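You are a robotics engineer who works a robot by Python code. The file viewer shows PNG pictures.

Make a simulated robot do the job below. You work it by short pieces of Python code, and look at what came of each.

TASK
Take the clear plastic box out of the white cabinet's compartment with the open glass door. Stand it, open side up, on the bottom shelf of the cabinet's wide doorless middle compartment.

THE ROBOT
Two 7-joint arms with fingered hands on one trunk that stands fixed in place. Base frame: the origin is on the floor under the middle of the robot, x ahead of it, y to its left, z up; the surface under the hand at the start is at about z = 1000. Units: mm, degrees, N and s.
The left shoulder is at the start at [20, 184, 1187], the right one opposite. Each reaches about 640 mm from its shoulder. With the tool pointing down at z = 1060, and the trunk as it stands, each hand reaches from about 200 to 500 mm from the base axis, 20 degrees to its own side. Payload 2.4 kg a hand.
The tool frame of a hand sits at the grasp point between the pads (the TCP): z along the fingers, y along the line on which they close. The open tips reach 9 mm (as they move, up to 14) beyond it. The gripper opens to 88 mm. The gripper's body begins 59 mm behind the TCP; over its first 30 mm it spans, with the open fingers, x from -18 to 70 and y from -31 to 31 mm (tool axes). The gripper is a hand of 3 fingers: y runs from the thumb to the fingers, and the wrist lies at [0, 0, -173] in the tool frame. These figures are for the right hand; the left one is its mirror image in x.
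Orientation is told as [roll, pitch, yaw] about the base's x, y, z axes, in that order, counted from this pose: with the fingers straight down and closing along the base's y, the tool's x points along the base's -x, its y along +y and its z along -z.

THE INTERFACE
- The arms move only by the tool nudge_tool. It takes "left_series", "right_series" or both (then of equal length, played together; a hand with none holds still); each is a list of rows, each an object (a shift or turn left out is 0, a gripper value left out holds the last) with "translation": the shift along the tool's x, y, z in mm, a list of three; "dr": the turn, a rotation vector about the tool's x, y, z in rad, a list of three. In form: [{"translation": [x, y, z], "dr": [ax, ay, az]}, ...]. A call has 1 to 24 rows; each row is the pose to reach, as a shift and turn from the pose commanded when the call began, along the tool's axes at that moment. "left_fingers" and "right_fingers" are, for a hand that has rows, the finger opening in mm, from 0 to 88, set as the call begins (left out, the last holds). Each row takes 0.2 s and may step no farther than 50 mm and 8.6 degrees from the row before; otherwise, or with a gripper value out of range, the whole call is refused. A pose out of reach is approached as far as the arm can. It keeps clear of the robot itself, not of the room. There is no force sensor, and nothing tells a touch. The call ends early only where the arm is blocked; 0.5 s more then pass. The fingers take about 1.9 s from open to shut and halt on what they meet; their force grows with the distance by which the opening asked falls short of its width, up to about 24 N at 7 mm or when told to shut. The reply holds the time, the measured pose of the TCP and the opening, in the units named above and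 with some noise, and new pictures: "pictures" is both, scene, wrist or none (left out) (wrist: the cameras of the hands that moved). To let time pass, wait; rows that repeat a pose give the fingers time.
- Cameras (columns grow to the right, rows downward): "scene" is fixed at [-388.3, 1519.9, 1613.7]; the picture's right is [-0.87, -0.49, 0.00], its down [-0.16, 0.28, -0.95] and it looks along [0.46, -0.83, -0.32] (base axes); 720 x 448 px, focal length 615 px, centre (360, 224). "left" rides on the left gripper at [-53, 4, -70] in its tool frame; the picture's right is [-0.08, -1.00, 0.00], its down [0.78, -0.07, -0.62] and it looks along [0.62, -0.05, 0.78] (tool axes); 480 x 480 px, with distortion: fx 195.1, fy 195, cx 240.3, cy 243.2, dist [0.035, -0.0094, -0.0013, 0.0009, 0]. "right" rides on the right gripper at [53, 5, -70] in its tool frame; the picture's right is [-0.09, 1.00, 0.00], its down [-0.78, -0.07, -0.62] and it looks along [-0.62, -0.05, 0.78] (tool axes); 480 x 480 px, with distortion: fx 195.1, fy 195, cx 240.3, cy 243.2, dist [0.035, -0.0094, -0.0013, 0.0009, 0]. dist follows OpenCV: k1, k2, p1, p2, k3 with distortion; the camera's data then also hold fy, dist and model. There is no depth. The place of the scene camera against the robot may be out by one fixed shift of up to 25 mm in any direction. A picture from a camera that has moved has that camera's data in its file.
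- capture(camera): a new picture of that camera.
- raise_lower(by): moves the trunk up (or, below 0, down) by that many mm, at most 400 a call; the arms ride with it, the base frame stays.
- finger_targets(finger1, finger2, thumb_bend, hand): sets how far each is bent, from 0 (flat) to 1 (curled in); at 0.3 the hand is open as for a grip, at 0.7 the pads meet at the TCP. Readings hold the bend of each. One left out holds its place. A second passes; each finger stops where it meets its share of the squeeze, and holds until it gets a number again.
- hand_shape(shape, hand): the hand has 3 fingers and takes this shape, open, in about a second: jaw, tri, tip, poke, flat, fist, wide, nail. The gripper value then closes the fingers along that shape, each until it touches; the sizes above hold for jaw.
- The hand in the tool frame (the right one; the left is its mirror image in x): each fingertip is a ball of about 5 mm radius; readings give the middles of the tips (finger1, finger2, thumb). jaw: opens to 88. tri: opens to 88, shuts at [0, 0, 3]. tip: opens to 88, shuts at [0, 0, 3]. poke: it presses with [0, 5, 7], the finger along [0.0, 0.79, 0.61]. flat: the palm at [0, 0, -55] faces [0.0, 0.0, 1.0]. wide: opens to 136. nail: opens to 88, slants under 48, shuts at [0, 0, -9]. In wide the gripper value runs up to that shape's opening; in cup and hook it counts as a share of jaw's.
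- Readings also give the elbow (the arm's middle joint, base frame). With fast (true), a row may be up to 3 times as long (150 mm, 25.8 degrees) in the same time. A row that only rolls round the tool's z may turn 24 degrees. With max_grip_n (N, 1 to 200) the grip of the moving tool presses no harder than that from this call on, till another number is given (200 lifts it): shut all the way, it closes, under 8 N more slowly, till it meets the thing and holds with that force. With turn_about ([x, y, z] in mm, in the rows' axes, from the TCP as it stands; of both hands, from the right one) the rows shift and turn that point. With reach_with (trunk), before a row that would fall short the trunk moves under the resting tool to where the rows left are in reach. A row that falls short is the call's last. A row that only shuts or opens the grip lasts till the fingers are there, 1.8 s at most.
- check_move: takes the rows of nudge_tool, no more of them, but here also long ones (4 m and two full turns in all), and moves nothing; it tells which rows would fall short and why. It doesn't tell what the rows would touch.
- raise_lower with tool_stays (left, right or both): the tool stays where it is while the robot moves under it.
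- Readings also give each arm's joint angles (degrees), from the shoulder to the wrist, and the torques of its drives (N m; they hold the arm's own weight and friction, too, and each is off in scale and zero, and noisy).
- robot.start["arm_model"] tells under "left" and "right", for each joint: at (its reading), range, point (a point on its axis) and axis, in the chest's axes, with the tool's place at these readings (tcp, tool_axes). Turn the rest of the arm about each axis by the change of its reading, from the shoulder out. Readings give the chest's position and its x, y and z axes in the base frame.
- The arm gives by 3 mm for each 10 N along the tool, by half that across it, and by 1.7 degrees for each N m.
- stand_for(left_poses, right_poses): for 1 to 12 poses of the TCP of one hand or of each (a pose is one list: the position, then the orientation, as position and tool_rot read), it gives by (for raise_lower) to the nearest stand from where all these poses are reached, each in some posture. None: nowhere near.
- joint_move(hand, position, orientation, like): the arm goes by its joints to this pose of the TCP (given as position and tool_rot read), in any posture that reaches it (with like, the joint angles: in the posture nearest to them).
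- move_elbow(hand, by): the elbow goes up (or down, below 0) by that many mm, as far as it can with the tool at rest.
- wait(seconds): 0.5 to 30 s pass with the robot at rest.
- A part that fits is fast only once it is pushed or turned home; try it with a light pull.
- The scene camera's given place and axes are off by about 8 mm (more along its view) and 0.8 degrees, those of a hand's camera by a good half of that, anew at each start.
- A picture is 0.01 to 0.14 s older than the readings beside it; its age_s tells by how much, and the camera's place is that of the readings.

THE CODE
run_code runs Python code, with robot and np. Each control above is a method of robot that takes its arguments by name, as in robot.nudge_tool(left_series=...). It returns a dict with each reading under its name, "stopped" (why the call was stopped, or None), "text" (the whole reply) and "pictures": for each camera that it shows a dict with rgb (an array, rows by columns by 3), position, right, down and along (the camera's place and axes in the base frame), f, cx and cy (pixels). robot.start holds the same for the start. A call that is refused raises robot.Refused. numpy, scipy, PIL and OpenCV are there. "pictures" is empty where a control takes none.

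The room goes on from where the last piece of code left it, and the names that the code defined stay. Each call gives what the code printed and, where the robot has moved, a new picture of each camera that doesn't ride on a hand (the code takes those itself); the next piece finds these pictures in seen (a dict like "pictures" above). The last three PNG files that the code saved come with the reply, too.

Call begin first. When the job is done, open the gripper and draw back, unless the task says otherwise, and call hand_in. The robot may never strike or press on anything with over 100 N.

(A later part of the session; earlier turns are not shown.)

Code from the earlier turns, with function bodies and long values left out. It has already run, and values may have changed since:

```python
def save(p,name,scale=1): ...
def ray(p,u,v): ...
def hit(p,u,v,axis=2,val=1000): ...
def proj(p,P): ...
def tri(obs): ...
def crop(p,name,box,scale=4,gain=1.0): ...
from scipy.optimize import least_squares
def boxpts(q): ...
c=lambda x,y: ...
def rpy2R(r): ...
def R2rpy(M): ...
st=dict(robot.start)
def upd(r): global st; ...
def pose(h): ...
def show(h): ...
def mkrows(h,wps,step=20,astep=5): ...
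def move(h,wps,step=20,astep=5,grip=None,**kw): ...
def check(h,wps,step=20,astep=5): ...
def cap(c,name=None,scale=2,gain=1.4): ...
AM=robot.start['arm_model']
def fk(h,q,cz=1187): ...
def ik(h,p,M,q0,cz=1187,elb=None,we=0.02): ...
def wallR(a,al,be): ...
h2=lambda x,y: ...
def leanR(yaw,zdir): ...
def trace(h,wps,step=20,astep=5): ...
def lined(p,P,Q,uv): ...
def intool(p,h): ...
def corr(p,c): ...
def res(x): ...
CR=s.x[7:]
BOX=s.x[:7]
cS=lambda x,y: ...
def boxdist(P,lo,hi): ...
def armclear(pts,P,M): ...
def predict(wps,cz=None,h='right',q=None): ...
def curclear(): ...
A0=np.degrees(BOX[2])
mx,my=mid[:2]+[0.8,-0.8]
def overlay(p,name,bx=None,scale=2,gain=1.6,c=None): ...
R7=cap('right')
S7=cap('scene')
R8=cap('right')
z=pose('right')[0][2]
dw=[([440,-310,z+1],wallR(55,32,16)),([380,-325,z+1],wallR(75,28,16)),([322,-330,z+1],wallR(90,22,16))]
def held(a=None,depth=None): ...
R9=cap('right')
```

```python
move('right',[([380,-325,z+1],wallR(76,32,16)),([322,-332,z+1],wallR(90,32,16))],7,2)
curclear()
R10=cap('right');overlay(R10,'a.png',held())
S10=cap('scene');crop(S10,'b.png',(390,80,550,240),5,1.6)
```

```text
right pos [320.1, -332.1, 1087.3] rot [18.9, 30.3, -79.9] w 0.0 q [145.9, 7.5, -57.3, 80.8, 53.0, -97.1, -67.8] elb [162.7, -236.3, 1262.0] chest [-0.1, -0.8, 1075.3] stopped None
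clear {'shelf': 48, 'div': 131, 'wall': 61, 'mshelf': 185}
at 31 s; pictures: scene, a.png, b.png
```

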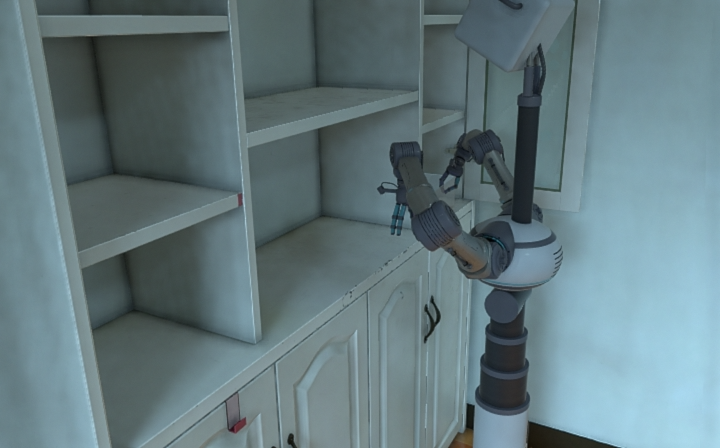

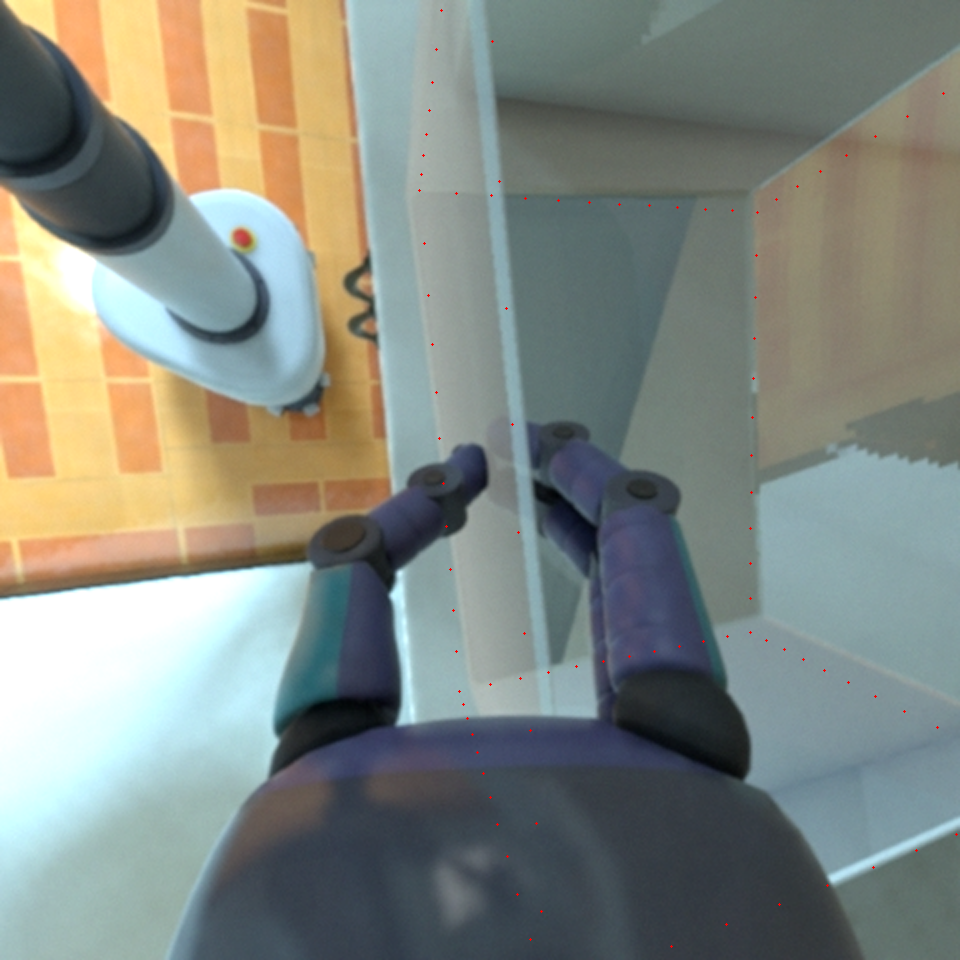

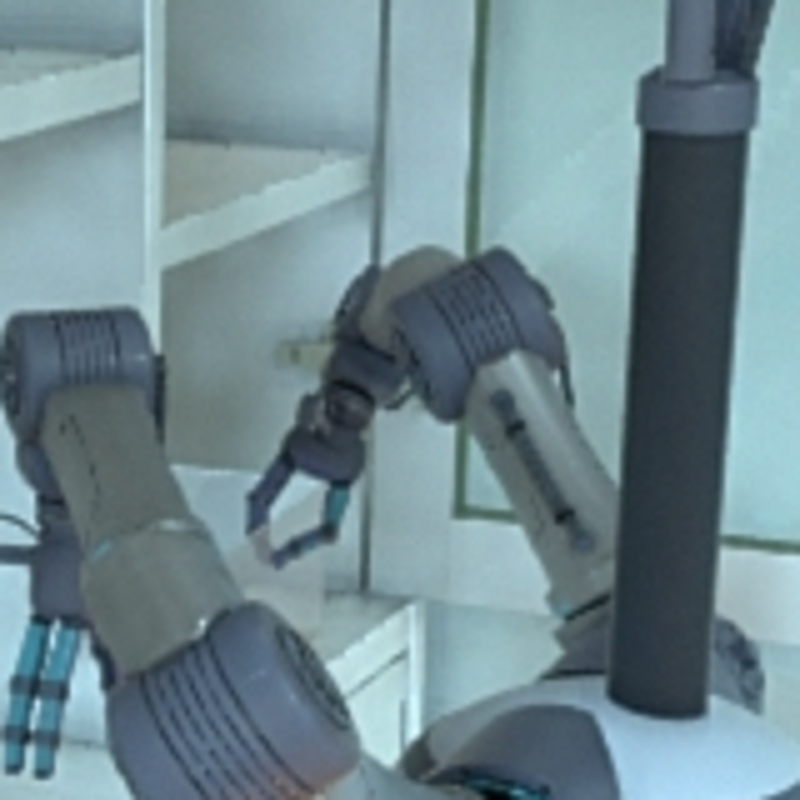

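```python
def carry(al): return [([x,y,1080],wallR(a,al,16)) for x,y,a in [(322,-332,92),(240,-330,92),(150,-320,92),(148,-240,92),(148,-165,92),(155,-90,88),(185,-25,80),(250,10,80),(320,20,85),(390,20,90)]]
for cz in (1430,1500):
  for elb in ([100,-420,1300],):
    p,M=carry(0)[0]
    q,e,pts=ik('right',np.array(p,float),M,[60,40,40,80,0,-60,-60],cz,elb=np.array(elb))
    print('cz',cz,elb);predict(carry(0),cz,q=q)
r=robot.stand_for(right_poses=[list(map(float,p))+R2rpy(M).tolist() for p,M in carry(0)]);print(r['text'])
```

```text
cz 1430 [100, -420, 1300]
[ 322 -332 1080] err 0.0 q [  17.   65.  139.   96.   56.   58. -156.] elb [  74. -393. 1323.] wr [ 274. -334. 1246.] {'shelf': 40, 'div': 85, 'wall': 83, 'mshelf': 199}
[ 240 -330 1080] err 0.0 q [   3.   83.  133.  115.   47.   43. -135.] elb [  41. -419. 1383.] wr [ 192. -332. 1246.] {'shelf': 115, 'div': 134, 'wall': 57, 'mshelf': 232}
[ 150 -320 1080] err 0.0 q [ -2.  96. 115. 130.  11.  34. -99.] elb [  31. -425. 1430.] wr [ 102. -322. 1246.] {'shelf': 203, 'div': 208, 'wall': 52, 'mshelf': 285}
[ 148 -240 1080] err 0.0 q [   0.   80.  115.  140.   10.   59. -101.] elb [  32. -416. 1366.] wr [ 100. -242. 1246.] {'shelf': 205, 'div': 185, 'wall': 60, 'mshelf': 252}
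[ 148 -165 1080] err 0.0 q [   4.   59.  111.  142.    7.   82. -104.] elb [  40. -377. 1287.] wr [ 100. -167. 1246.] {'shelf': 205, 'div': 177, 'wall': 100, 'mshelf': 238}
[ 155  -90 1080] err 0.0 q [   8.   36.  108.  135.    2.   99. -102.] elb [  57. -304. 1224.] wr [ 107.  -88. 1246.] {'shelf': 215, 'div': 179, 'wall': 173, 'mshelf': 231}
[ 185  -25 1080] err 0.0 q [ 12.  16. 109. 120.   1. 107. -98.] elb [  80. -226. 1201.] wr [ 138.  -17. 1246.] {'shelf': 214, 'div': 182, 'wall': 250, 'mshelf': 205}
[ 250   10 1080] err 0.0 q [  22.    6.  114.  103.    7.  102. -104.] elb [ 119. -185. 1211.] wr [ 203.   18. 1246.] {'shelf': 178, 'div': 152, 'wall': 292, 'mshelf': 155}
[ 320   20 1080] err 0.0 q [  32.    1.  119.   85.   14.   93. -115.] elb [ 157. -166. 1233.] wr [ 272.   24. 1246.] {'shelf': 135, 'div': 108, 'wall': 311, 'mshelf': 114}
[ 390   20 1080] err 0.0 q [  43.   -5.  123.   61.   20.   80. -128.] elb [ 191. -142. 1266.] wr [ 342.   20. 1246.] {'shelf': 98, 'div': 72, 'wall': 334, 'mshelf': 98}
cz 1500 [100, -420, 1300]
[ 322 -332 1080] err 0.0 q [  14.   52.  141.   79.   50.   51. -165.] elb [  79. -362. 1350.] wr [ 274. -334. 1246.] {'shelf': 40, 'div': 85, 'wall': 114, 'mshelf': 199}
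[ 240 -330 1080] err 0.0 q [  -7.   65.  144.   99.   42.   42. -148.] elb [  27. -394. 1382.] wr [ 192. -332. 1246.] {'shelf': 115, 'div': 134, 'wall': 83, 'mshelf': 232}
[ 150 -320 1080] err 0.0 q [ -31.   74.  147.  112.   16.   34. -118.] elb [  -2. -411. 1422.] wr [ 102. -322. 1246.] {'shelf': 203, 'div': 208, 'wall': 66, 'mshelf': 285}
[ 148 -240 1080] err 0.0 q [ -25.   60.  142.  121.    8.   53. -120.] elb [ -18. -383. 1370.] wr [ 100. -242. 1246.] {'shelf': 205, 'div': 185, 'wall': 93, 'mshelf': 252}
[ 148 -165 1080] err 0.0 q [ -20.   44.  135.  123.   -0.   68. -123.] elb [ -25. -336. 1319.] wr [ 100. -167. 1246.] {'shelf': 205, 'div': 177, 'wall': 141, 'mshelf': 238}
[ 155  -90 1080] err 0.0 q [ -14.   25.  129.  117.  -10.   80. -121.] elb [ -19. -268. 1278.] wr [ 107.  -88. 1246.] {'shelf': 215, 'div': 179, 'wall': 208, 'mshelf': 231}
[ 185  -25 1080] err 0.0 q [  -7.    8.  127.  104.  -15.   86. -116.] elb [   6. -195. 1260.] wr [ 138.  -17. 1246.] {'shelf': 224, 'div': 182, 'wall': 281, 'mshelf': 205}
[ 250   10 1080] err 0.0 q [   6.   -3.  130.   86.  -12.   84. -119.] elb [  61. -151. 1265.] wr [ 203.   18. 1246.] {'shelf': 203, 'div': 163, 'wall': 325, 'mshelf': 155}
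[ 320   20 1080] err 0.0 q [  20.   -9.  134.   66.   -4.   76. -127.] elb [ 117. -129. 1287.] wr [ 272.   24. 1246.] {'shelf': 161, 'div': 136, 'wall': 347, 'mshelf': 114}
[ 390   20 1080] err 0.0 q [  40.  -18.  139.   30.    4.   59. -138.] elb [ 178.  -96. 1341.] wr [ 342.   20. 1246.] {'shelf': 124, 'div': 100, 'wall': 381, 'mshelf': 93}
by: None
at 31 s; pictures: scene
```

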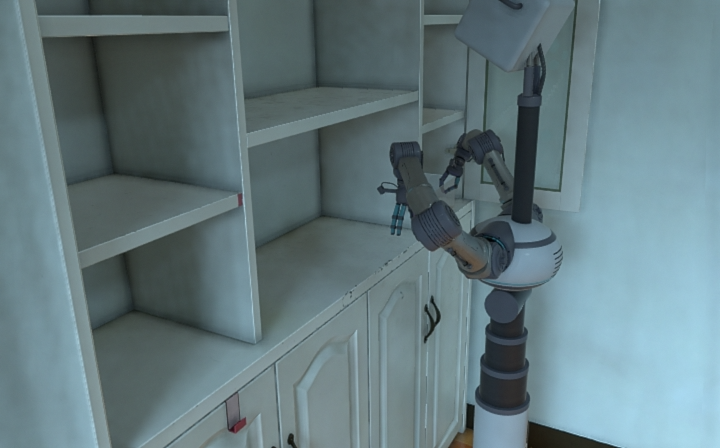

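```python
def P6(p,M): return list(map(float,p))+R2rpy(M).tolist()
C0=carry(0)
for p,M in C0:
    print(p,robot.stand_for(right_poses=[P6(p,M)])['text'])
for i,j in [(0,4),(0,5),(0,6),(0,7),(6,10),(7,10)]:
    print(i,j,robot.stand_for(right_poses=[P6(p,M) for p,M in C0[i:j]])['text'])
```

```text
[322, -332, 1080] by: 0.0
[240, -330, 1080] by: 0.0
[150, -320, 1080] by: 0.0
[148, -240, 1080] by: 0.0
[148, -165, 1080] by: -100.0
[155, -90, 1080] by: 0.0
[185, -25, 1080] by: 0.0
[250, 10, 1080] by: 0.0
[320, 20, 1080] by: 0.0
[390, 20, 1080] by: 200.0
0 4 by: 0.0
0 5 by: 400.0
0 6 by: 400.0
0 7 by: 400.0
6 10 by: 100.0
7 10 by: 100.0
at 31 s; pictures: scene
```

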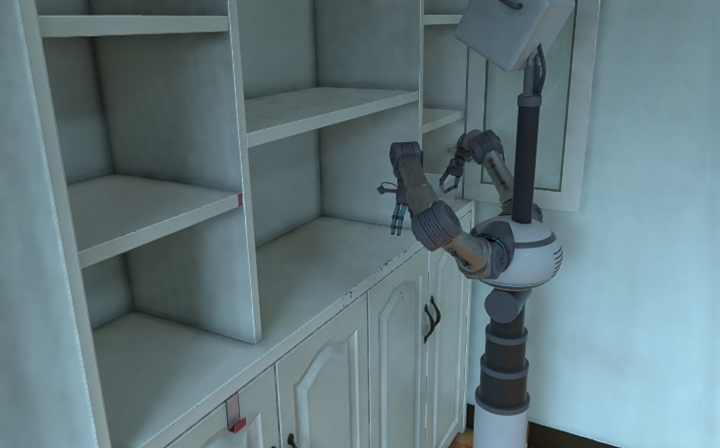

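```python
lo,hi=np.array(AM['right']['range']).T
def selfclear(pts,P,M,cz):
    t=np.linspace(0,1,10)[:,None];m=1e9
    for a,b,r in [(pts[3],pts[3],48),(pts[3],pts[4],36),(pts[4],pts[5],34),(pts[5],P+M@[0,0,-60],34),(P+M@[58,5,-72],P+M@[55,5,-95],15)]:
        X=a+(b-a)*t
        m=min(m,(np.linalg.norm(X-[0,0,cz],axis=1)-120-r).min(),(np.linalg.norm(X[:,:2],axis=1)-60-r).min())
    return int(m)
def swiv(p,M,cz,ang):
    Sx=np.array([20,-184.3,cz]);W=p+M@[0,0,-173];u=W-Sx;D=np.linalg.norm(u);u/=D
    a=(242**2-222**2+D*D)/(2*D);rr=np.sqrt(max(242**2-a*a,1))
    out=np.array([0,-1.,0]);out-=u*(out@u);out/=np.linalg.norm(out);f=np.cross(u,out)
    if f@[1,0,1]<0:f=-f
    return Sx+a*u+rr*(np.cos(np.radians(ang))*out+np.sin(np.radians(ang))*f)
cz=1480
for ang in (0,25,50):
    print('swivel',ang);q=np.array([17,65,130,96,56,58,-156.])
    for p,M in carry(0):
        p=np.array(p,float);q,e,pts=ik('right',p,M,q,cz,elb=swiv(p,M,cz,ang))
        print(p,'e%.0f'%e,q.round(),'elb',pts[3].round(),'self',selfclear(pts,p,M,cz),min(armclear(pts,p,M).values()))
```

```text
swivel 0
[ 322. -332. 1080.] e0 [  47.   64.   90.   84.   61.   37. -147.] elb [ 115. -387. 1392.] self 245 40
[ 240. -330. 1080.] e0 [  36.   76.   90.  104.   39.   33. -126.] elb [  69. -410. 1414.] self 253 66
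[ 150. -320. 1080.] e0 [ 18.  85.  91. 118.   6.  33. -97.] elb [  36. -420. 1434.] self 219 56
[ 148. -240. 1080.] e0 [ 19.  73.  90. 127.   4.  54. -94.] elb [  51. -405. 1389.] self 148 72
[ 148. -165. 1080.] e0 [ 19.  56.  90. 128.   3.  72. -93.] elb [  70. -369. 1334.] self 91 108
[ 155.  -90. 1080.] e0 [ 20.  37.  90. 123.   4.  86. -88.] elb [  93. -307. 1286.] self 44 170
[ 185.  -25. 1080.] e0 [ 27.  19.  90. 109.  11.  93. -80.] elb [ 126. -237. 1271.] self 44 167
[ 250.   10. 1080.] e0 [ 38.   9.  90.  91.  22.  85. -83.] elb [ 168. -197. 1291.] self 106 116
[ 320.   20. 1080.] e0 [ 47.   3.  90.  72.  33.  74. -96.] elb [ 196. -173. 1317.] self 140 77
[ 390.   20. 1080.] e0 [  54.   -7.   90.   43.   46.   59. -118.] elb [ 210. -131. 1342.] self 115 59
swivel 25
[ 322. -332. 1080.] e0 [  78.   57.   44.   84.   64.   21. -130.] elb [ 158. -376. 1431.] self 242 40
[ 240. -330. 1080.] e0 [ 86.  65.  26. 104.  20.  23. -88.] elb [ 129. -397. 1449.] self 250 80
[ 150. -320. 1080.] e0 [ 89.  68.   7. 118. -16.  35. -57.] elb [ 112. -405. 1452.] self 219 71
[ 148. -240. 1080.] e0 [ 68.  61.  31. 127.  -4.  54. -65.] elb [ 130. -387. 1412.] self 148 89
[ 148. -165. 1080.] e0 [ 53.  49.  50. 128.   4.  70. -68.] elb [ 148. -351. 1362.] self 91 126
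[ 155.  -90. 1080.] e0 [ 45.  32.  62. 123.  13.  83. -66.] elb [ 165. -290. 1320.] self 44 127
[ 185.  -25. 1080.] e0 [ 47.  15.  68. 109.  24.  86. -60.] elb [ 187. -224. 1311.] self 44 106
[ 250.   10. 1080.] e0 [ 55.   6.  69.  91.  37.  76. -67.] elb [ 212. -186. 1335.] self 109 81
[ 320.   20. 1080.] e0 [ 61.   1.  69.  72.  48.  64. -84.] elb [ 225. -163. 1356.] self 136 58
[ 390.   20. 1080.] e0 [  63.   -8.   68.   43.   65.   51. -111.] elb [ 223. -126. 1364.] self 113 53
swivel 50
[ 322. -332. 1080.] e0 [ 90.  43.  15.  84.  36.   7. -83.] elb [ 199. -343. 1456.] self 229 40
[ 240. -330. 1080.] e0 [ 94.  47.   3. 104. -17.  22. -33.] elb [ 186. -358. 1467.] self 235 110
[ 150. -320. 1080.] e0 [ 89.  48.  -7. 118. -30.  43. -24.] elb [ 179. -363. 1451.] self 219 113
[ 148. -240. 1080.] e0 [ 80.  41.   9. 127. -10.  56. -37.] elb [ 196. -338. 1422.] self 148 130
[ 148. -165. 1080.] e0 [ 70.  32.  26. 128.   5.  68. -44.] elb [ 210. -299. 1387.] self 91 100
[ 155.  -90. 1080.] e0 [ 64.  18.  41. 123.  20.  76. -44.] elb [ 220. -244. 1359.] self 44 80
[ 185.  -25. 1080.] e0 [ 64.   5.  50. 109.  35.  76. -42.] elb [ 228. -186. 1359.] self 44 64
[ 250.   10. 1080.] e0 [ 70.  -2.  51.  91.  49.  64. -53.] elb [ 238. -154. 1383.] self 109 54
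[ 320.   20. 1080.] e0 [ 73.  -6.  49.  72.  62.  51. -74.] elb [ 241. -138. 1396.] self 121 46
[ 390.   20. 1080.] e0 [  70.  -13.   46.   43.   86.   42. -108.] elb [ 229. -112. 1385.] self 104 35
at 31 s; pictures: none, as the robot has not moved
```

```python
move('right',[(pose('right')[0],None)],grip=46)
move('right',[([320,-332,1105],wallR(90,32,20)),([318,-332,1135],wallR(90,32,26)),([255,-332,1140],wallR(90,32,20))],8,2)
curclear()
R11=cap('right','a.png',2,1.3)
```

```text
right pos [320.4, -332.1, 1087.5] rot [19.1, 30.2, -79.9] w 45.0 q [145.9, 7.5, -57.2, 80.7, 53.1, -97.1, -67.8] elb [162.7, -236.3, 1262.0] chest [-0.2, -0.7, 1075.3] stopped None
right pos [256.1, -332.5, 1137.9] rot [23.1, 30.1, -78.0] w 45.4 q [159.9, 3.8, -64.5, 89.7, 45.8, -102.2, -72.4] elb [114.2, -226.0, 1295.7] chest [0.8, 0.3, 1077.5] stopped None
clear {'shelf': 95, 'div': 164, 'wall': 60, 'mshelf': 208}
at 36 s; pictures: scene, a.png
```

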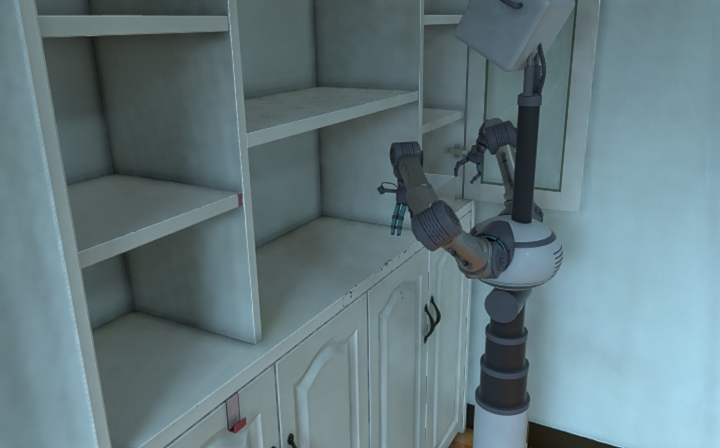

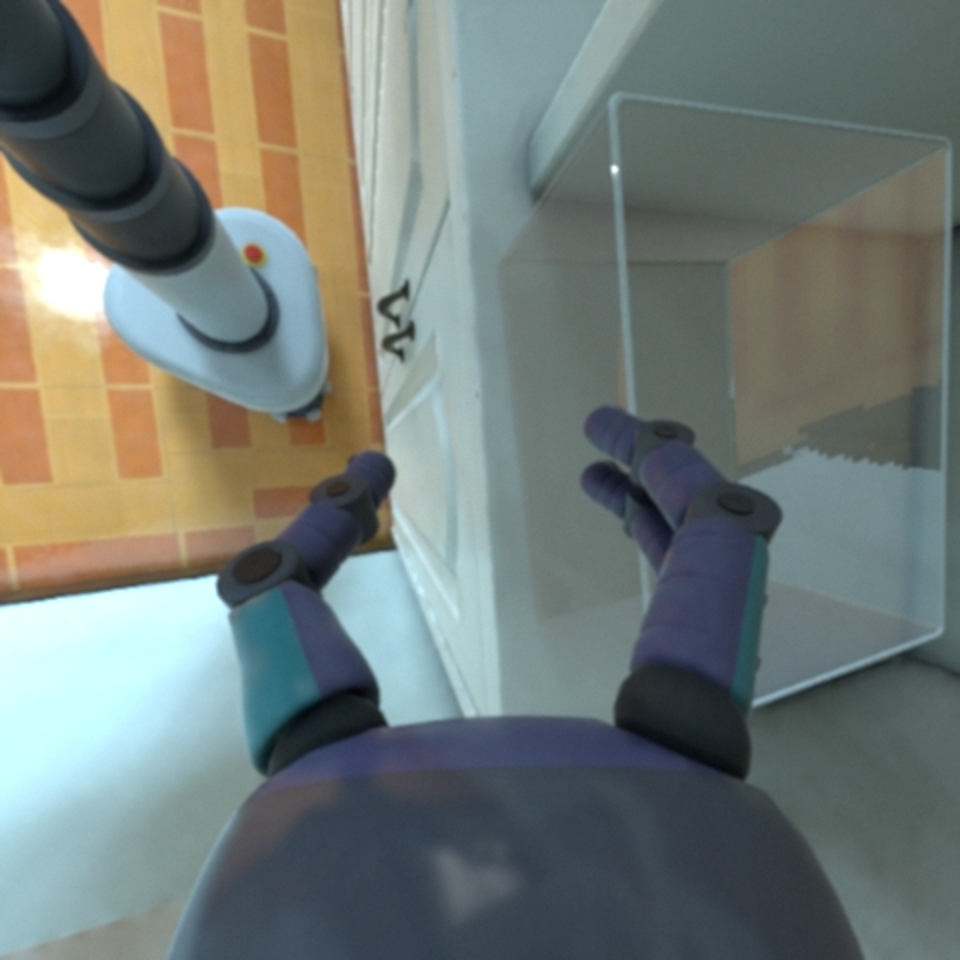

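```python
obs2=[(R11,'A',h2(537,620)),(R11,'B',h2(500,262)),(R11,'C',h2(728,262)),(R11,'Bt',h2(612,95)),(R11,'Ct',h2(951,141)),(R11,'Dt',h2(944,633))]
def fitbox(obs2,q0,lines2=[]):
    def f(x):
        dd=boxpts([x[0],x[1],x[2],BOX[3],BOX[4],BOX[5],x[3]])
        return np.concatenate([proj(corr(p,CR),dd[k])[0]-uv for p,k,uv in obs2]+[[lined(corr(p,CR),dd[a],dd[b],uv) for p,a,b,uv in lines2]])
    s=least_squares(f,q0);x=s.x;print(x,np.degrees(x[2]),s.fun);return np.array([x[0],x[1],x[2],BOX[3],BOX[4],BOX[5],x[3]])
B2=fitbox(obs2,[322,-444,1.6,1003]);print(boxpts(B2))
move('right',[([250,-345,1140],wallR(92,8,16))],10,3)
upd(robot.raise_lower(by=200,tool_stays='right'));show('right');show('left');curclear()
```

```text
[ 323.8 -440.2    1.6 1003.3] 92.94140269102233 [ 0.1  1.1 -0.5 -1.1  0.7 -1.1 -0.1  1.   1.5 -0.2 -1.7 -0.5]
{'A': array([ 323.8, -440.2, 1003.3]), 'B': array([ 312.4, -217.4, 1003.3]), 'C': array([ 481. , -208.8, 1003.3]), 'D': array([ 492.5, -431.6, 1003.3]), 'At': array([ 323.8, -440.2, 1110.5]), 'Bt': array([ 312.4, -217.4, 1110.5]), 'Ct': array([ 481. , -208.8, 1110.5]), 'Dt': array([ 492.5, -431.6, 1110.5])}
right pos [250.2, -345.0, 1142.1] rot [16.3, 7.8, -85.5] w 45.4 q [158.2, -10.3, -69.9, 95.7, 41.8, -89.3, -74.0] elb [118.3, -166.8, 1295.4] chest [0.9, 0.4, 1077.7] stopped None
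right pos [250.0, -344.7, 1138.7] rot [16.3, 7.9, -85.5] w 45.4 q [144.1, 2.0, -54.1, 123.9, 65.8, -50.7, -103.7] elb [170.3, -216.1, 1461.2] chest [0.5, -0.2, 1276.5] stopped None
left pos [196.1, 241.3, 1352.9] rot [0.0, 0.1, 0.0] w 87.9 q [169.4, 58.6, 58.8, 108.6, 139.1, 115.2, -39.9] elb [59.5, 376.6, 1415.8] chest [0.5, -0.2, 1276.5] stopped None
clear {'shelf': 96, 'div': 123, 'wall': 114, 'mshelf': 138}
at 41 s; pictures: scene
```

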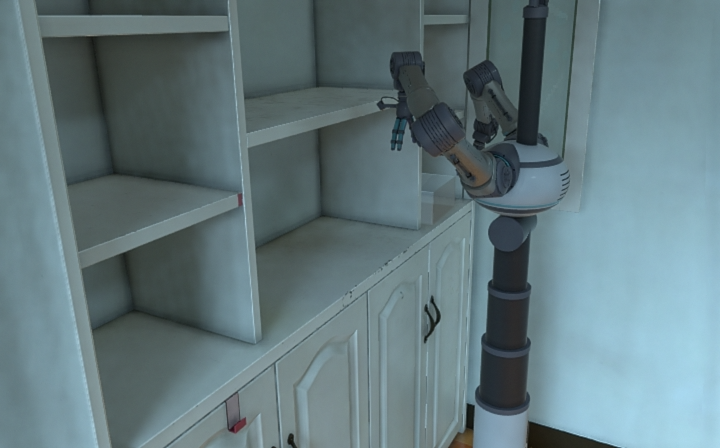

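```python
upd(robot.raise_lower(by=200,tool_stays='right'));show('right');show('left');curclear()
```

```text
right pos [251.2, -343.3, 1140.4] rot [16.3, 7.9, -85.4] w 45.4 q [109.1, 29.6, -25.1, 108.3, 106.3, -32.3, -144.6] elb [220.9, -310.2, 1517.9] chest [0.6, -1.0, 1475.8] stopped None
left pos [196.5, 241.6, 1553.7] rot [0.0, 0.1, 0.0] w 87.9 q [169.6, 58.6, 58.4, 108.6, 139.0, 115.1, -40.1] elb [59.9, 375.9, 1614.2] chest [0.6, -1.0, 1475.8] stopped None
clear {'shelf': 95, 'div': 130, 'wall': 114, 'mshelf': 180}
at 44 s; pictures: scene
```

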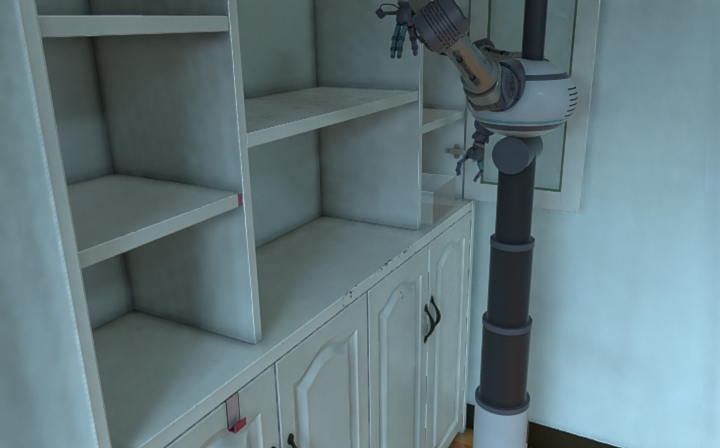

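```python
cz=st['chest position'][2];q0=np.array(st['right_joint angles'])
pT=np.array([235.,-335,1145]);MT=wallR(93,0,16)
qT,e,pts=ik('right',pT,MT,[80,55,30,105,10,25,-90],cz,elb=swiv(pT,MT,cz,25));print(qT,e)
for t in np.linspace(0,1,9):
    P,M,pts=fk('right',q0+(qT-q0)*t,cz);print(P,pts[3],armclear(pts,P,M))
```

```text
[ 126.4   69.3   -4.9  118.6   35.1   24.6 -104. ] 0.0003323488795004532
[ 251.3 -344.3 1141.4] [ 219.4 -312.1 1519.9] {'shelf': 95, 'div': 130, 'wall': 114, 'mshelf': 180}
[ 230.4 -336.2 1137.6] [ 207.3 -328.3 1522.9] {'shelf': 102, 'div': 150, 'wall': 116, 'mshelf': 199}
[ 214.1 -329.4 1135.5] [ 194.2 -343.5 1524.6] {'shelf': 107, 'div': 155, 'wall': 119, 'mshelf': 218}
[ 202.8 -324.6 1134.3] [ 180.  -357.5 1524.8] {'shelf': 111, 'div': 159, 'wall': 117, 'mshelf': 229}
[ 197.2 -322.3 1133.7] [ 165.2 -370.5 1523.7] {'shelf': 113, 'div': 161, 'wall': 106, 'mshelf': 231}
[ 197.7 -322.3 1133.6] [ 149.8 -382.1 1521. ] {'shelf': 115, 'div': 161, 'wall': 94, 'mshelf': 227}
[ 204.5 -324.5 1134.8] [ 134.  -392.4 1516.8] {'shelf': 115, 'div': 157, 'wall': 84, 'mshelf': 223}
[ 217.1 -328.8 1138.1] [ 118.1 -401.4 1511.2] {'shelf': 114, 'div': 151, 'wall': 75, 'mshelf': 218}
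[ 235. -335. 1145.] [ 102.2 -408.8 1504. ] {'shelf': 110, 'div': 142, 'wall': 68, 'mshelf': 213}
at 44 s; pictures: none, as the robot has not moved
```

```python
qT,e,pts=ik('right',pT,MT,qT,cz,elb=swiv(pT,MT,cz,30));print(qT,e)
upd(robot.joint_move(hand='right',position=pT.tolist(),orientation=R2rpy(MT).tolist(),like=qT.tolist()));show('right');curclear()
full=[([319,-329,1130],wallR(93,0,16)),([319,-329,1064],wallR(93,0,16))]+carry(0)
for n in (7,9,12):
    check('right',full[:n],50,8)
```

```text
[125.3  65.1  -6.7 118.6  28.8  22.3 -94.5] 0.0003283568521531407
right pos [235.0, -335.9, 1145.5] rot [16.2, 0.0, -86.9] w 45.4 q [126.2, 66.2, -6.8, 118.9, 30.1, 22.8, -96.9] elb [112.0, -405.6, 1509.7] chest [1.0, 0.3, 1476.2] stopped None
clear {'shelf': 110, 'div': 142, 'wall': 72, 'mshelf': 213}
every row is in reach
right fingertips at the last pose, as now bent (base frame): [[176.0, -155.0, 1085.0], [176.0, -171.0, 1085.0], [121.0, -165.0, 1070.0]]
every row is in reach
right fingertips at the last pose, as now bent (base frame): [[214.0, -21.0, 1084.0], [211.0, -37.0, 1084.0], [158.0, -19.0, 1070.0]]
every row is in reach
right fingertips at the last pose, as now bent (base frame): [[418.0, 29.0, 1084.0], [418.0, 13.0, 1084.0], [363.0, 21.0, 1069.0]]
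at 46 s; pictures: scene
```

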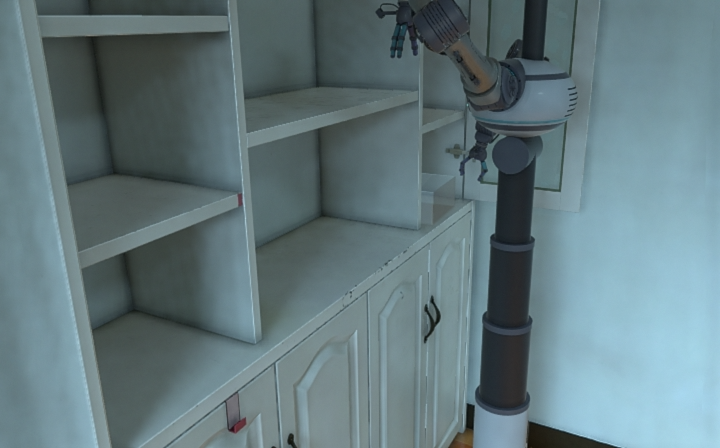

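```python
d2=boxpts(B2);m2=(d2['A']+d2['B'])/2+[1.5,0,0];A2=np.degrees(B2[2]);print(m2,A2)
move('right',[([m2[0]-3,m2[1],1136],wallR(A2,0,22))],12,2)
curclear()
R12=cap('right');overlay(R12,'a.png',d2,gain=1.3)
```

```text
[ 319.6 -328.8 1003.3] 92.94140269102233
right pos [317.1, -327.9, 1136.3] rot [21.9, -0.2, -87.1] w 45.4 q [107.3, 55.9, 13.4, 102.8, 32.5, 17.2, -90.4] elb [162.7, -379.3, 1490.9] chest [1.1, 0.3, 1476.2] stopped None
clear {'shelf': 48, 'div': 87, 'wall': 98, 'mshelf': 179}
at 48 s; pictures: scene, a.png
```

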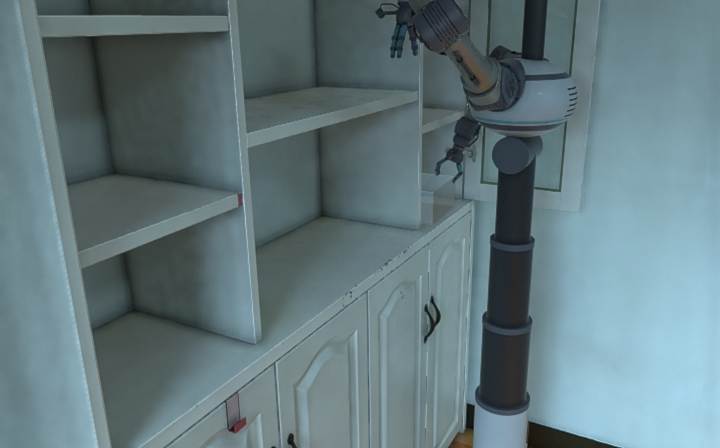

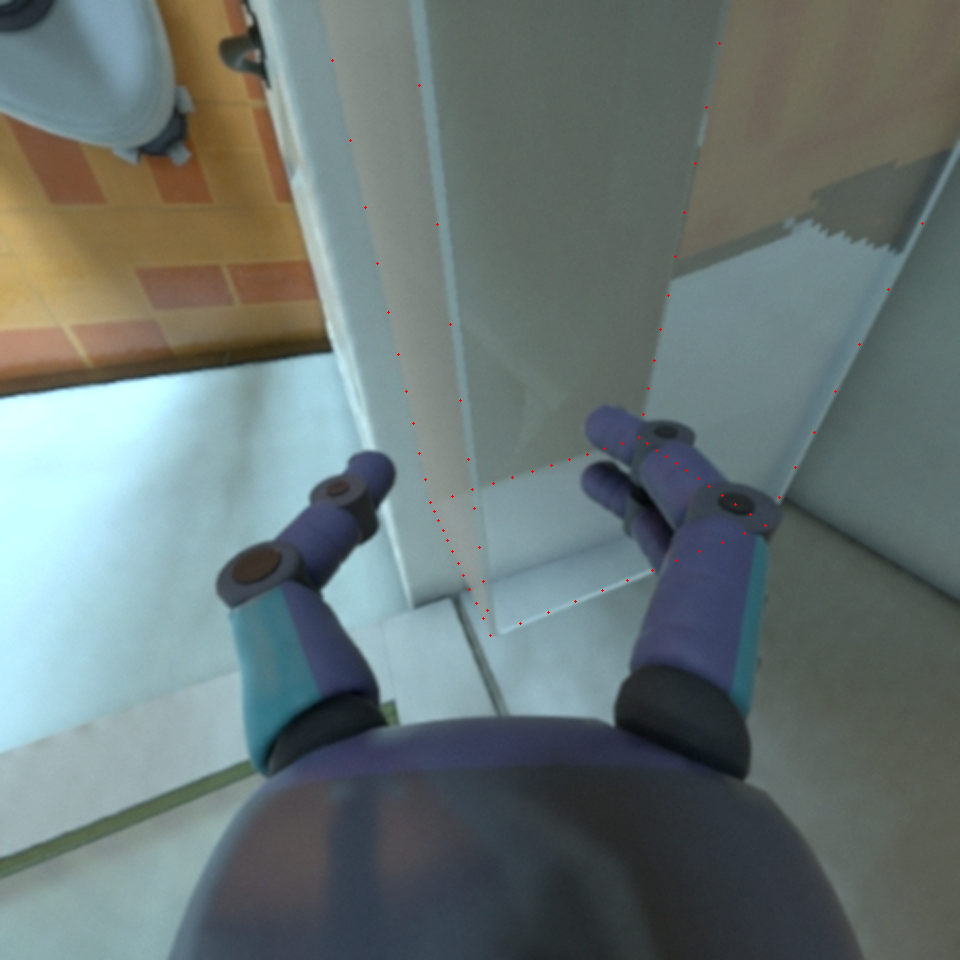

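```python
move('right',[([320.5,m2[1],1100],wallR(A2,0,18)),([320.5,m2[1],1066],wallR(A2,0,13))],6,1.5)
curclear()
R13=cap('right');overlay(R13,'a.png',d2,gain=1.3)
S13=cap('scene');crop(S13,'b.png',(400,120,520,240),7,1.6)
print(st['right_joint torques'])
```

```text
right pos [320.6, -330.1, 1064.4] rot [13.1, 0.3, -87.2] w 45.4 q [88.4, 37.5, 11.1, 80.3, 42.2, 1.9, -83.7] elb [211.3, -326.6, 1444.7] chest [1.0, 0.3, 1476.2] stopped None
clear {'shelf': 36, 'div': 82, 'wall': 150, 'mshelf': 172}
[4.44, 0.16, 0.67, -1.16, -0.09, 0.04, 0.01]
at 51 s; pictures: scene, a.png, b.png
```

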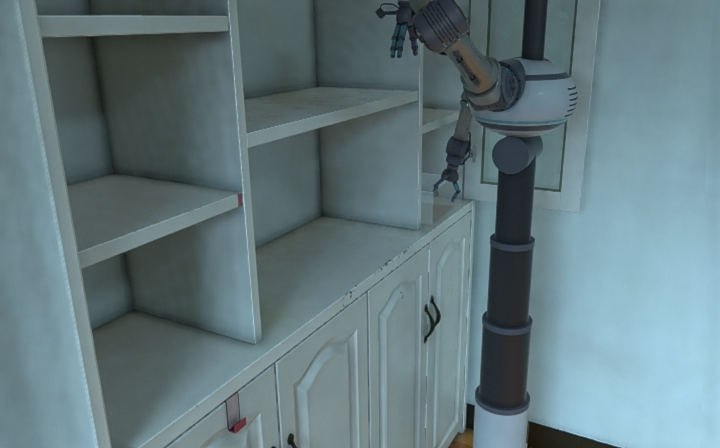

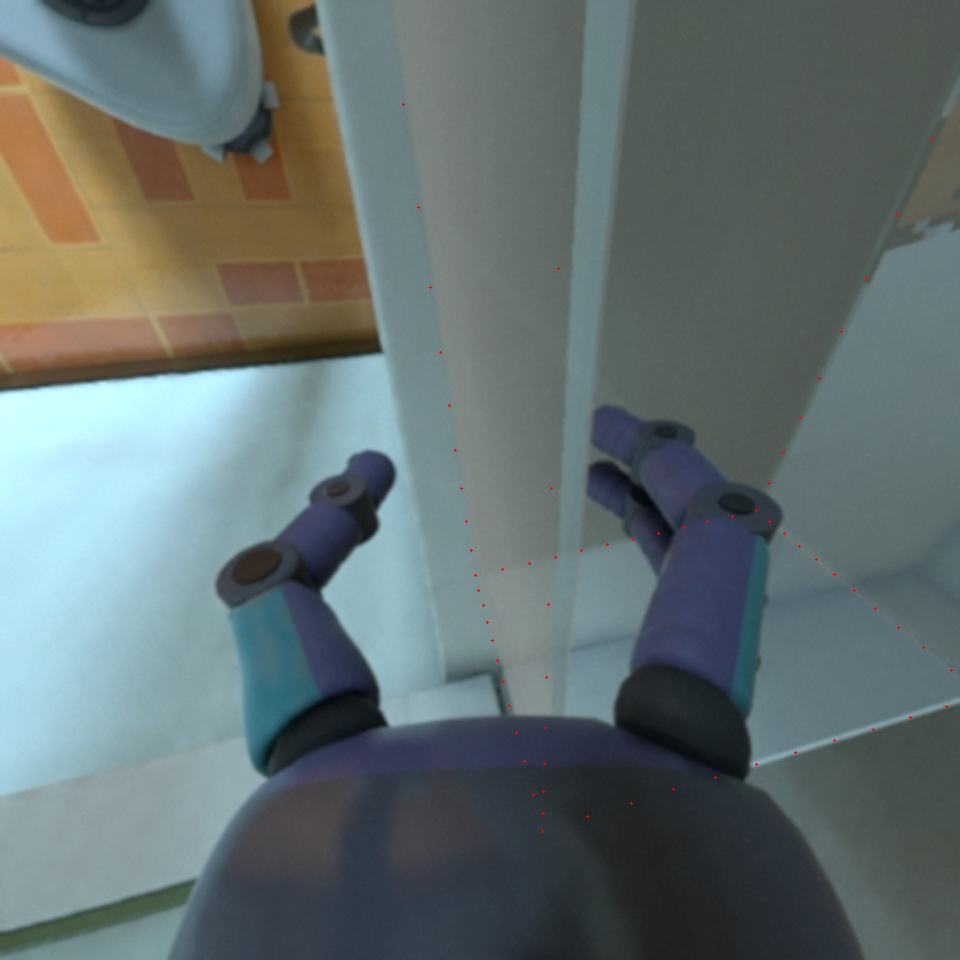

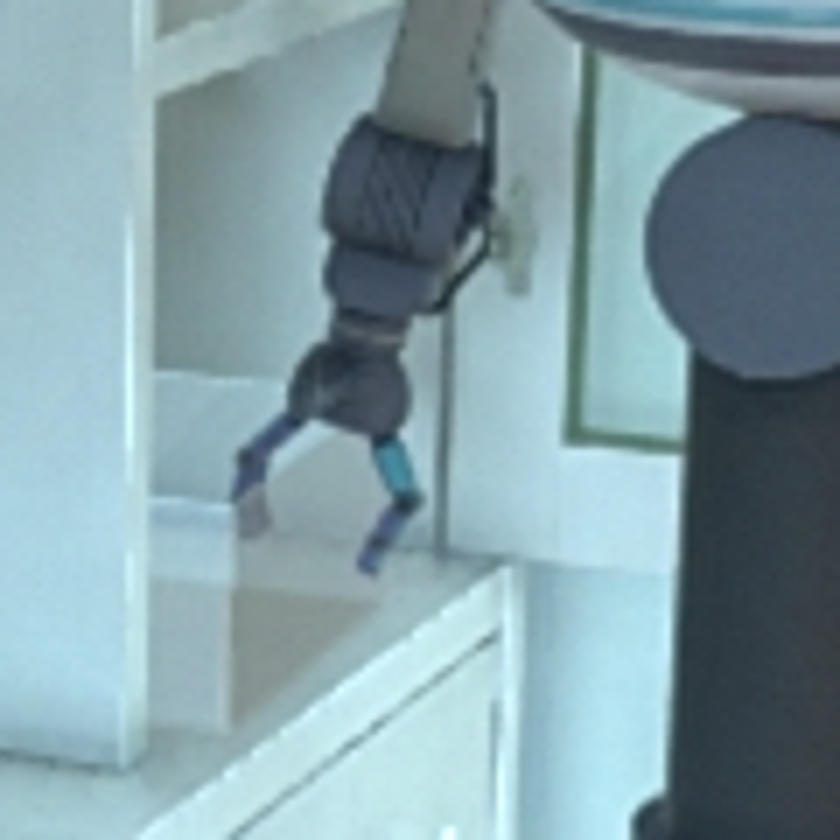

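```python
upd(robot.move_elbow(hand='right',by=-35));show('right');curclear()
R14=cap('right');overlay(R14,'a.png',d2,gain=1.3)
print(st['right_joint torques'])
```

```text
right pos [319.6, -329.3, 1064.9] rot [13.1, 0.2, -87.2] w 45.4 q [71.5, 56.5, 52.1, 80.3, 72.6, 24.7, -141.6] elb [156.6, -372.9, 1413.3] chest [0.8, 0.1, 1476.3] stopped None
clear {'shelf': 43, 'div': 82, 'wall': 104, 'mshelf': 203}
[4.1, 0.99, 1.16, -0.95, -0.04, -0.13, 0.02]
at 53 s; pictures: scene, a.png
```

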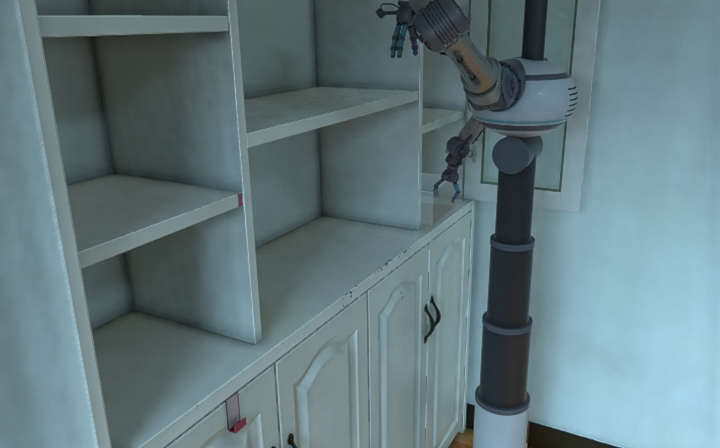

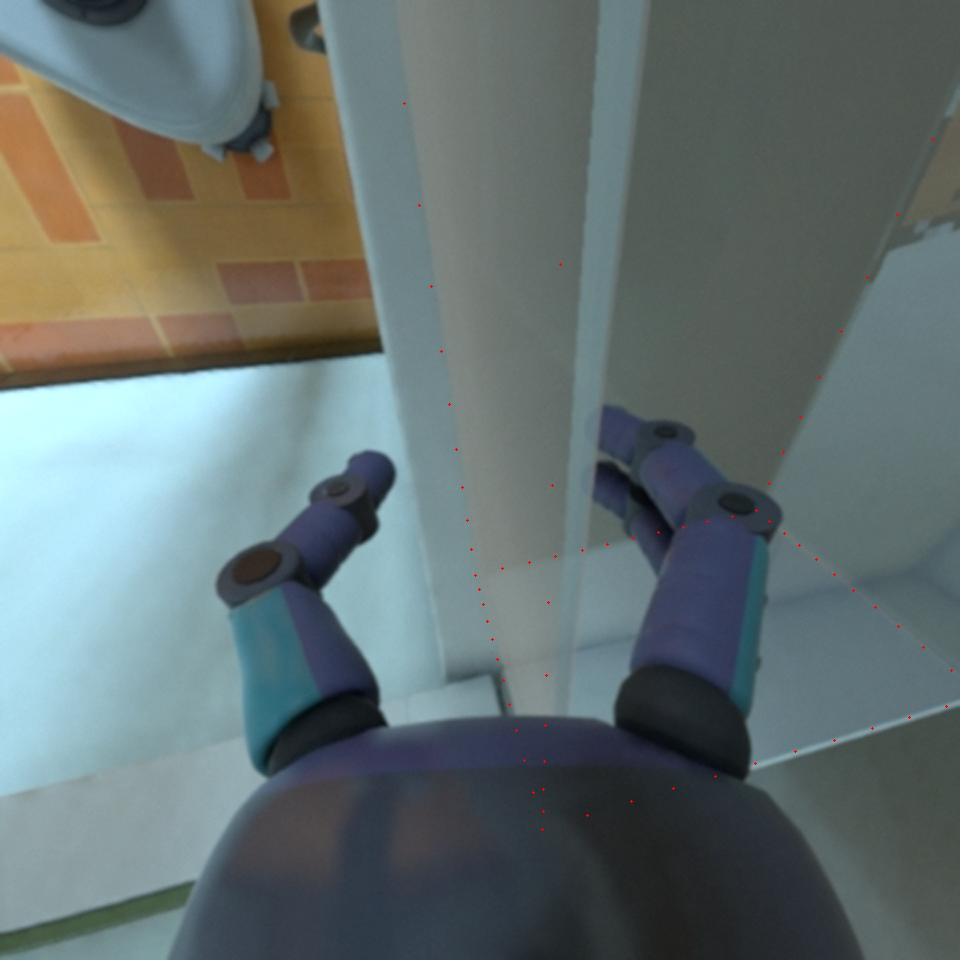

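```python
move('right',[([320.8,-329,1064.5],wallR(A2,0,13))],grip=0)
upd(robot.wait(seconds=0.5));print(st['right_fingertips'],st['right_bend'],st['right_joint torques'])
R15=cap('right');overlay(R15,'a.png',d2,gain=1.3)
move('right',[([320.8,-329,1077],wallR(A2,0,14))],2.5,1)
upd(robot.wait(seconds=0.5));print(st['right_fingertips'],st['right_bend'],st['right_joint torques'])
R16=cap('right');overlay(R16,'c.png',{k:v+[0,0,12] for k,v in d2.items()},gain=1.3)
S16=cap('scene');crop(S16,'b.png',(400,120,520,240),7,1.6)
```

```text
right pos [321.0, -329.2, 1065.0] rot [12.5, -0.1, -87.2] w 35.5 q [71.5, 55.8, 51.8, 79.5, 73.6, 24.9, -142.2] elb [157.5, -370.5, 1409.4] chest [1.0, 0.3, 1476.3] stopped None
[[7.5, 12.0, 4.4], [-8.4, 14.5, 2.7], [0.2, -13.3, 2.1]] [0.64, 0.63, 0.63] [3.75, 1.2, 1.42, -0.76, -0.05, -0.05, 0.0]
right pos [322.3, -329.5, 1076.4] rot [14.2, 0.2, -86.6] w 0.0 q [73.9, 58.5, 51.7, 83.5, 70.2, 25.5, -140.1] elb [154.6, -378.3, 1423.5] chest [1.0, -0.0, 1476.3] stopped None
[[7.7, 3.9, 4.2], [-8.4, 4.2, 2.8], [0.3, -3.8, 0.6]] [0.71, 0.71, 0.72] [3.82, 0.9, 1.75, -0.86, -0.08, -0.06, -0.02]
at 57 s; pictures: scene, a.png, c.png, b.png
```

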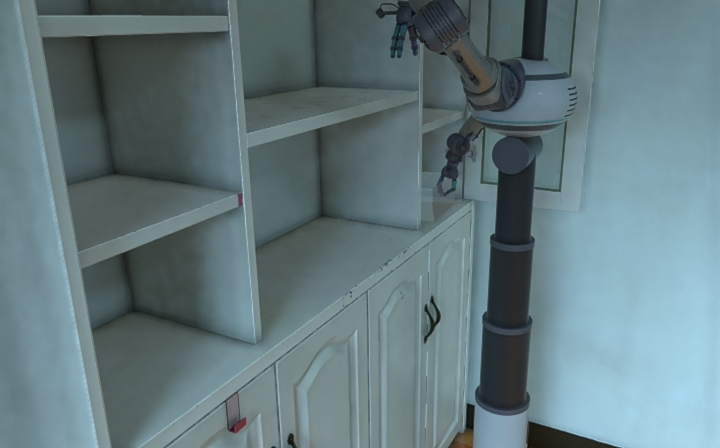

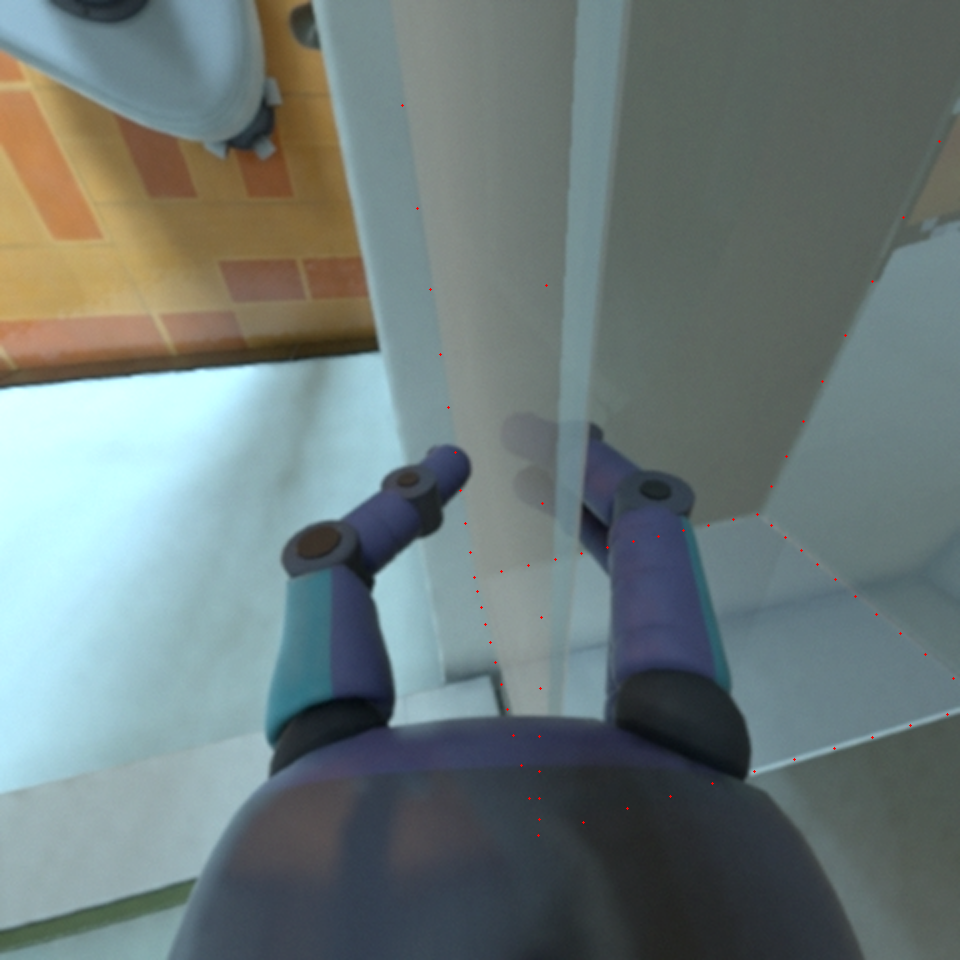

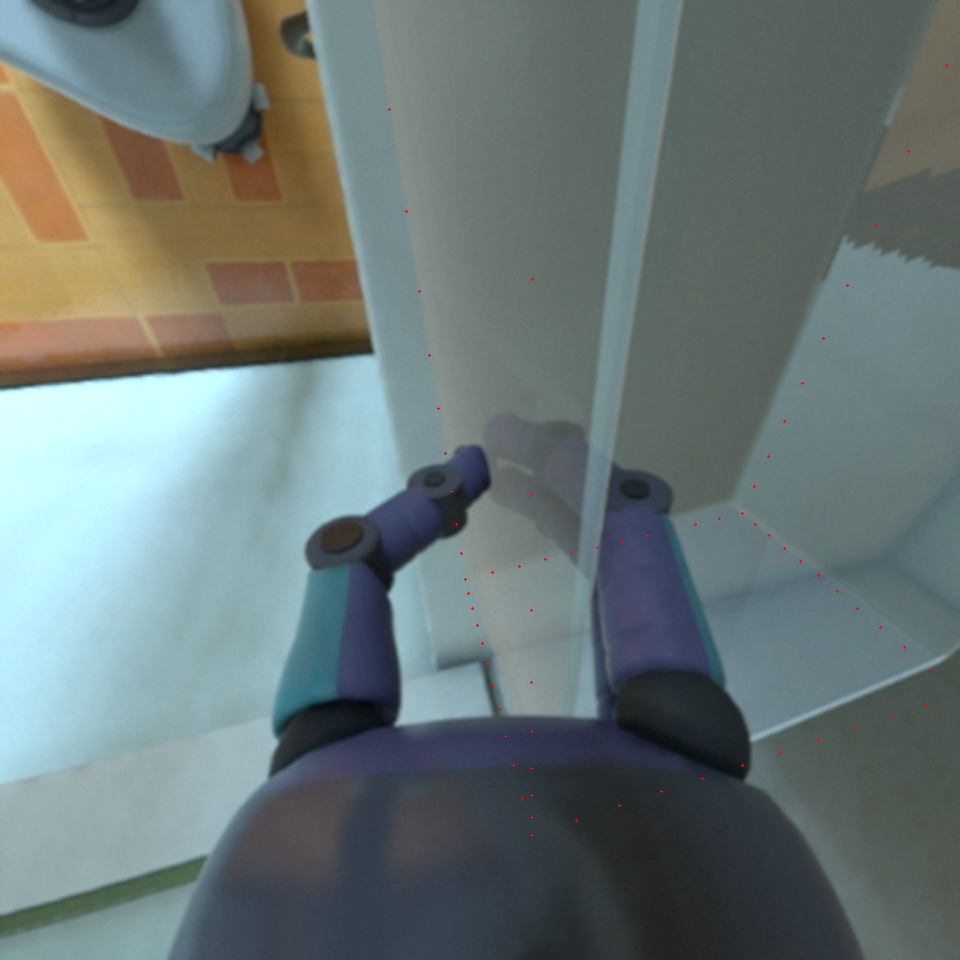

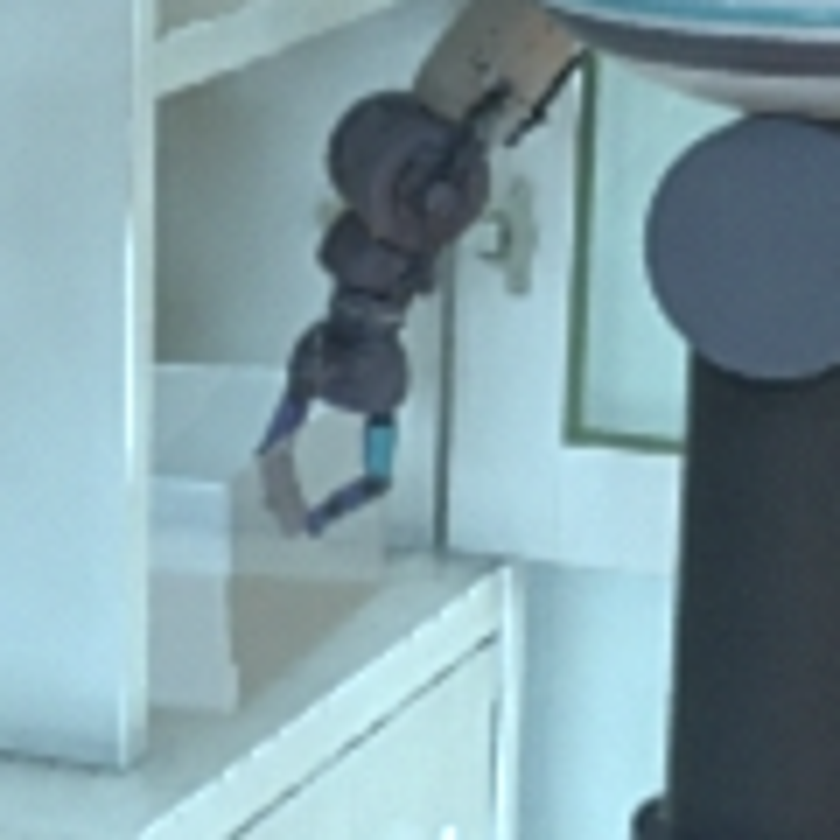

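```python
move('right',[([320.8,-329,1082],wallR(A2,0,19)),([320.8,-329,1092],wallR(A2,0,19))],2.5,1)
upd(robot.wait(seconds=1));show('right');print(st['right_fingertips'],st['right_bend'],st['right_joint torques'])
R17=cap('right');overlay(R17,'a.png',{k:v+[0,0,26] for k,v in d2.items()},gain=1.3)
S17=cap('scene');crop(S17,'b.png',(400,120,520,240),7,1.6)
```

```text
right pos [318.4, -327.4, 1091.5] rot [18.9, -0.3, -87.1] w 0.0 q [73.7, 64.1, 54.3, 91.5, 53.6, 26.4, -127.2] elb [134.7, -390.5, 1426.3] chest [0.9, -0.0, 1476.3] stopped None
right pos [318.5, -327.4, 1091.6] rot [18.9, -0.3, -87.1] w 0.0 q [73.7, 64.1, 54.4, 91.5, 53.5, 26.4, -127.2] elb [134.7, -390.5, 1426.3] chest [0.9, -0.0, 1476.3] stopped None
[[7.7, 3.9, 4.2], [-7.8, 5.2, 3.0], [0.6, -3.8, 1.5]] [0.71, 0.7, 0.71] [3.76, 0.97, 2.04, -0.66, -0.11, -0.18, -0.01]
at 60 s; pictures: scene, a.png, b.png
```

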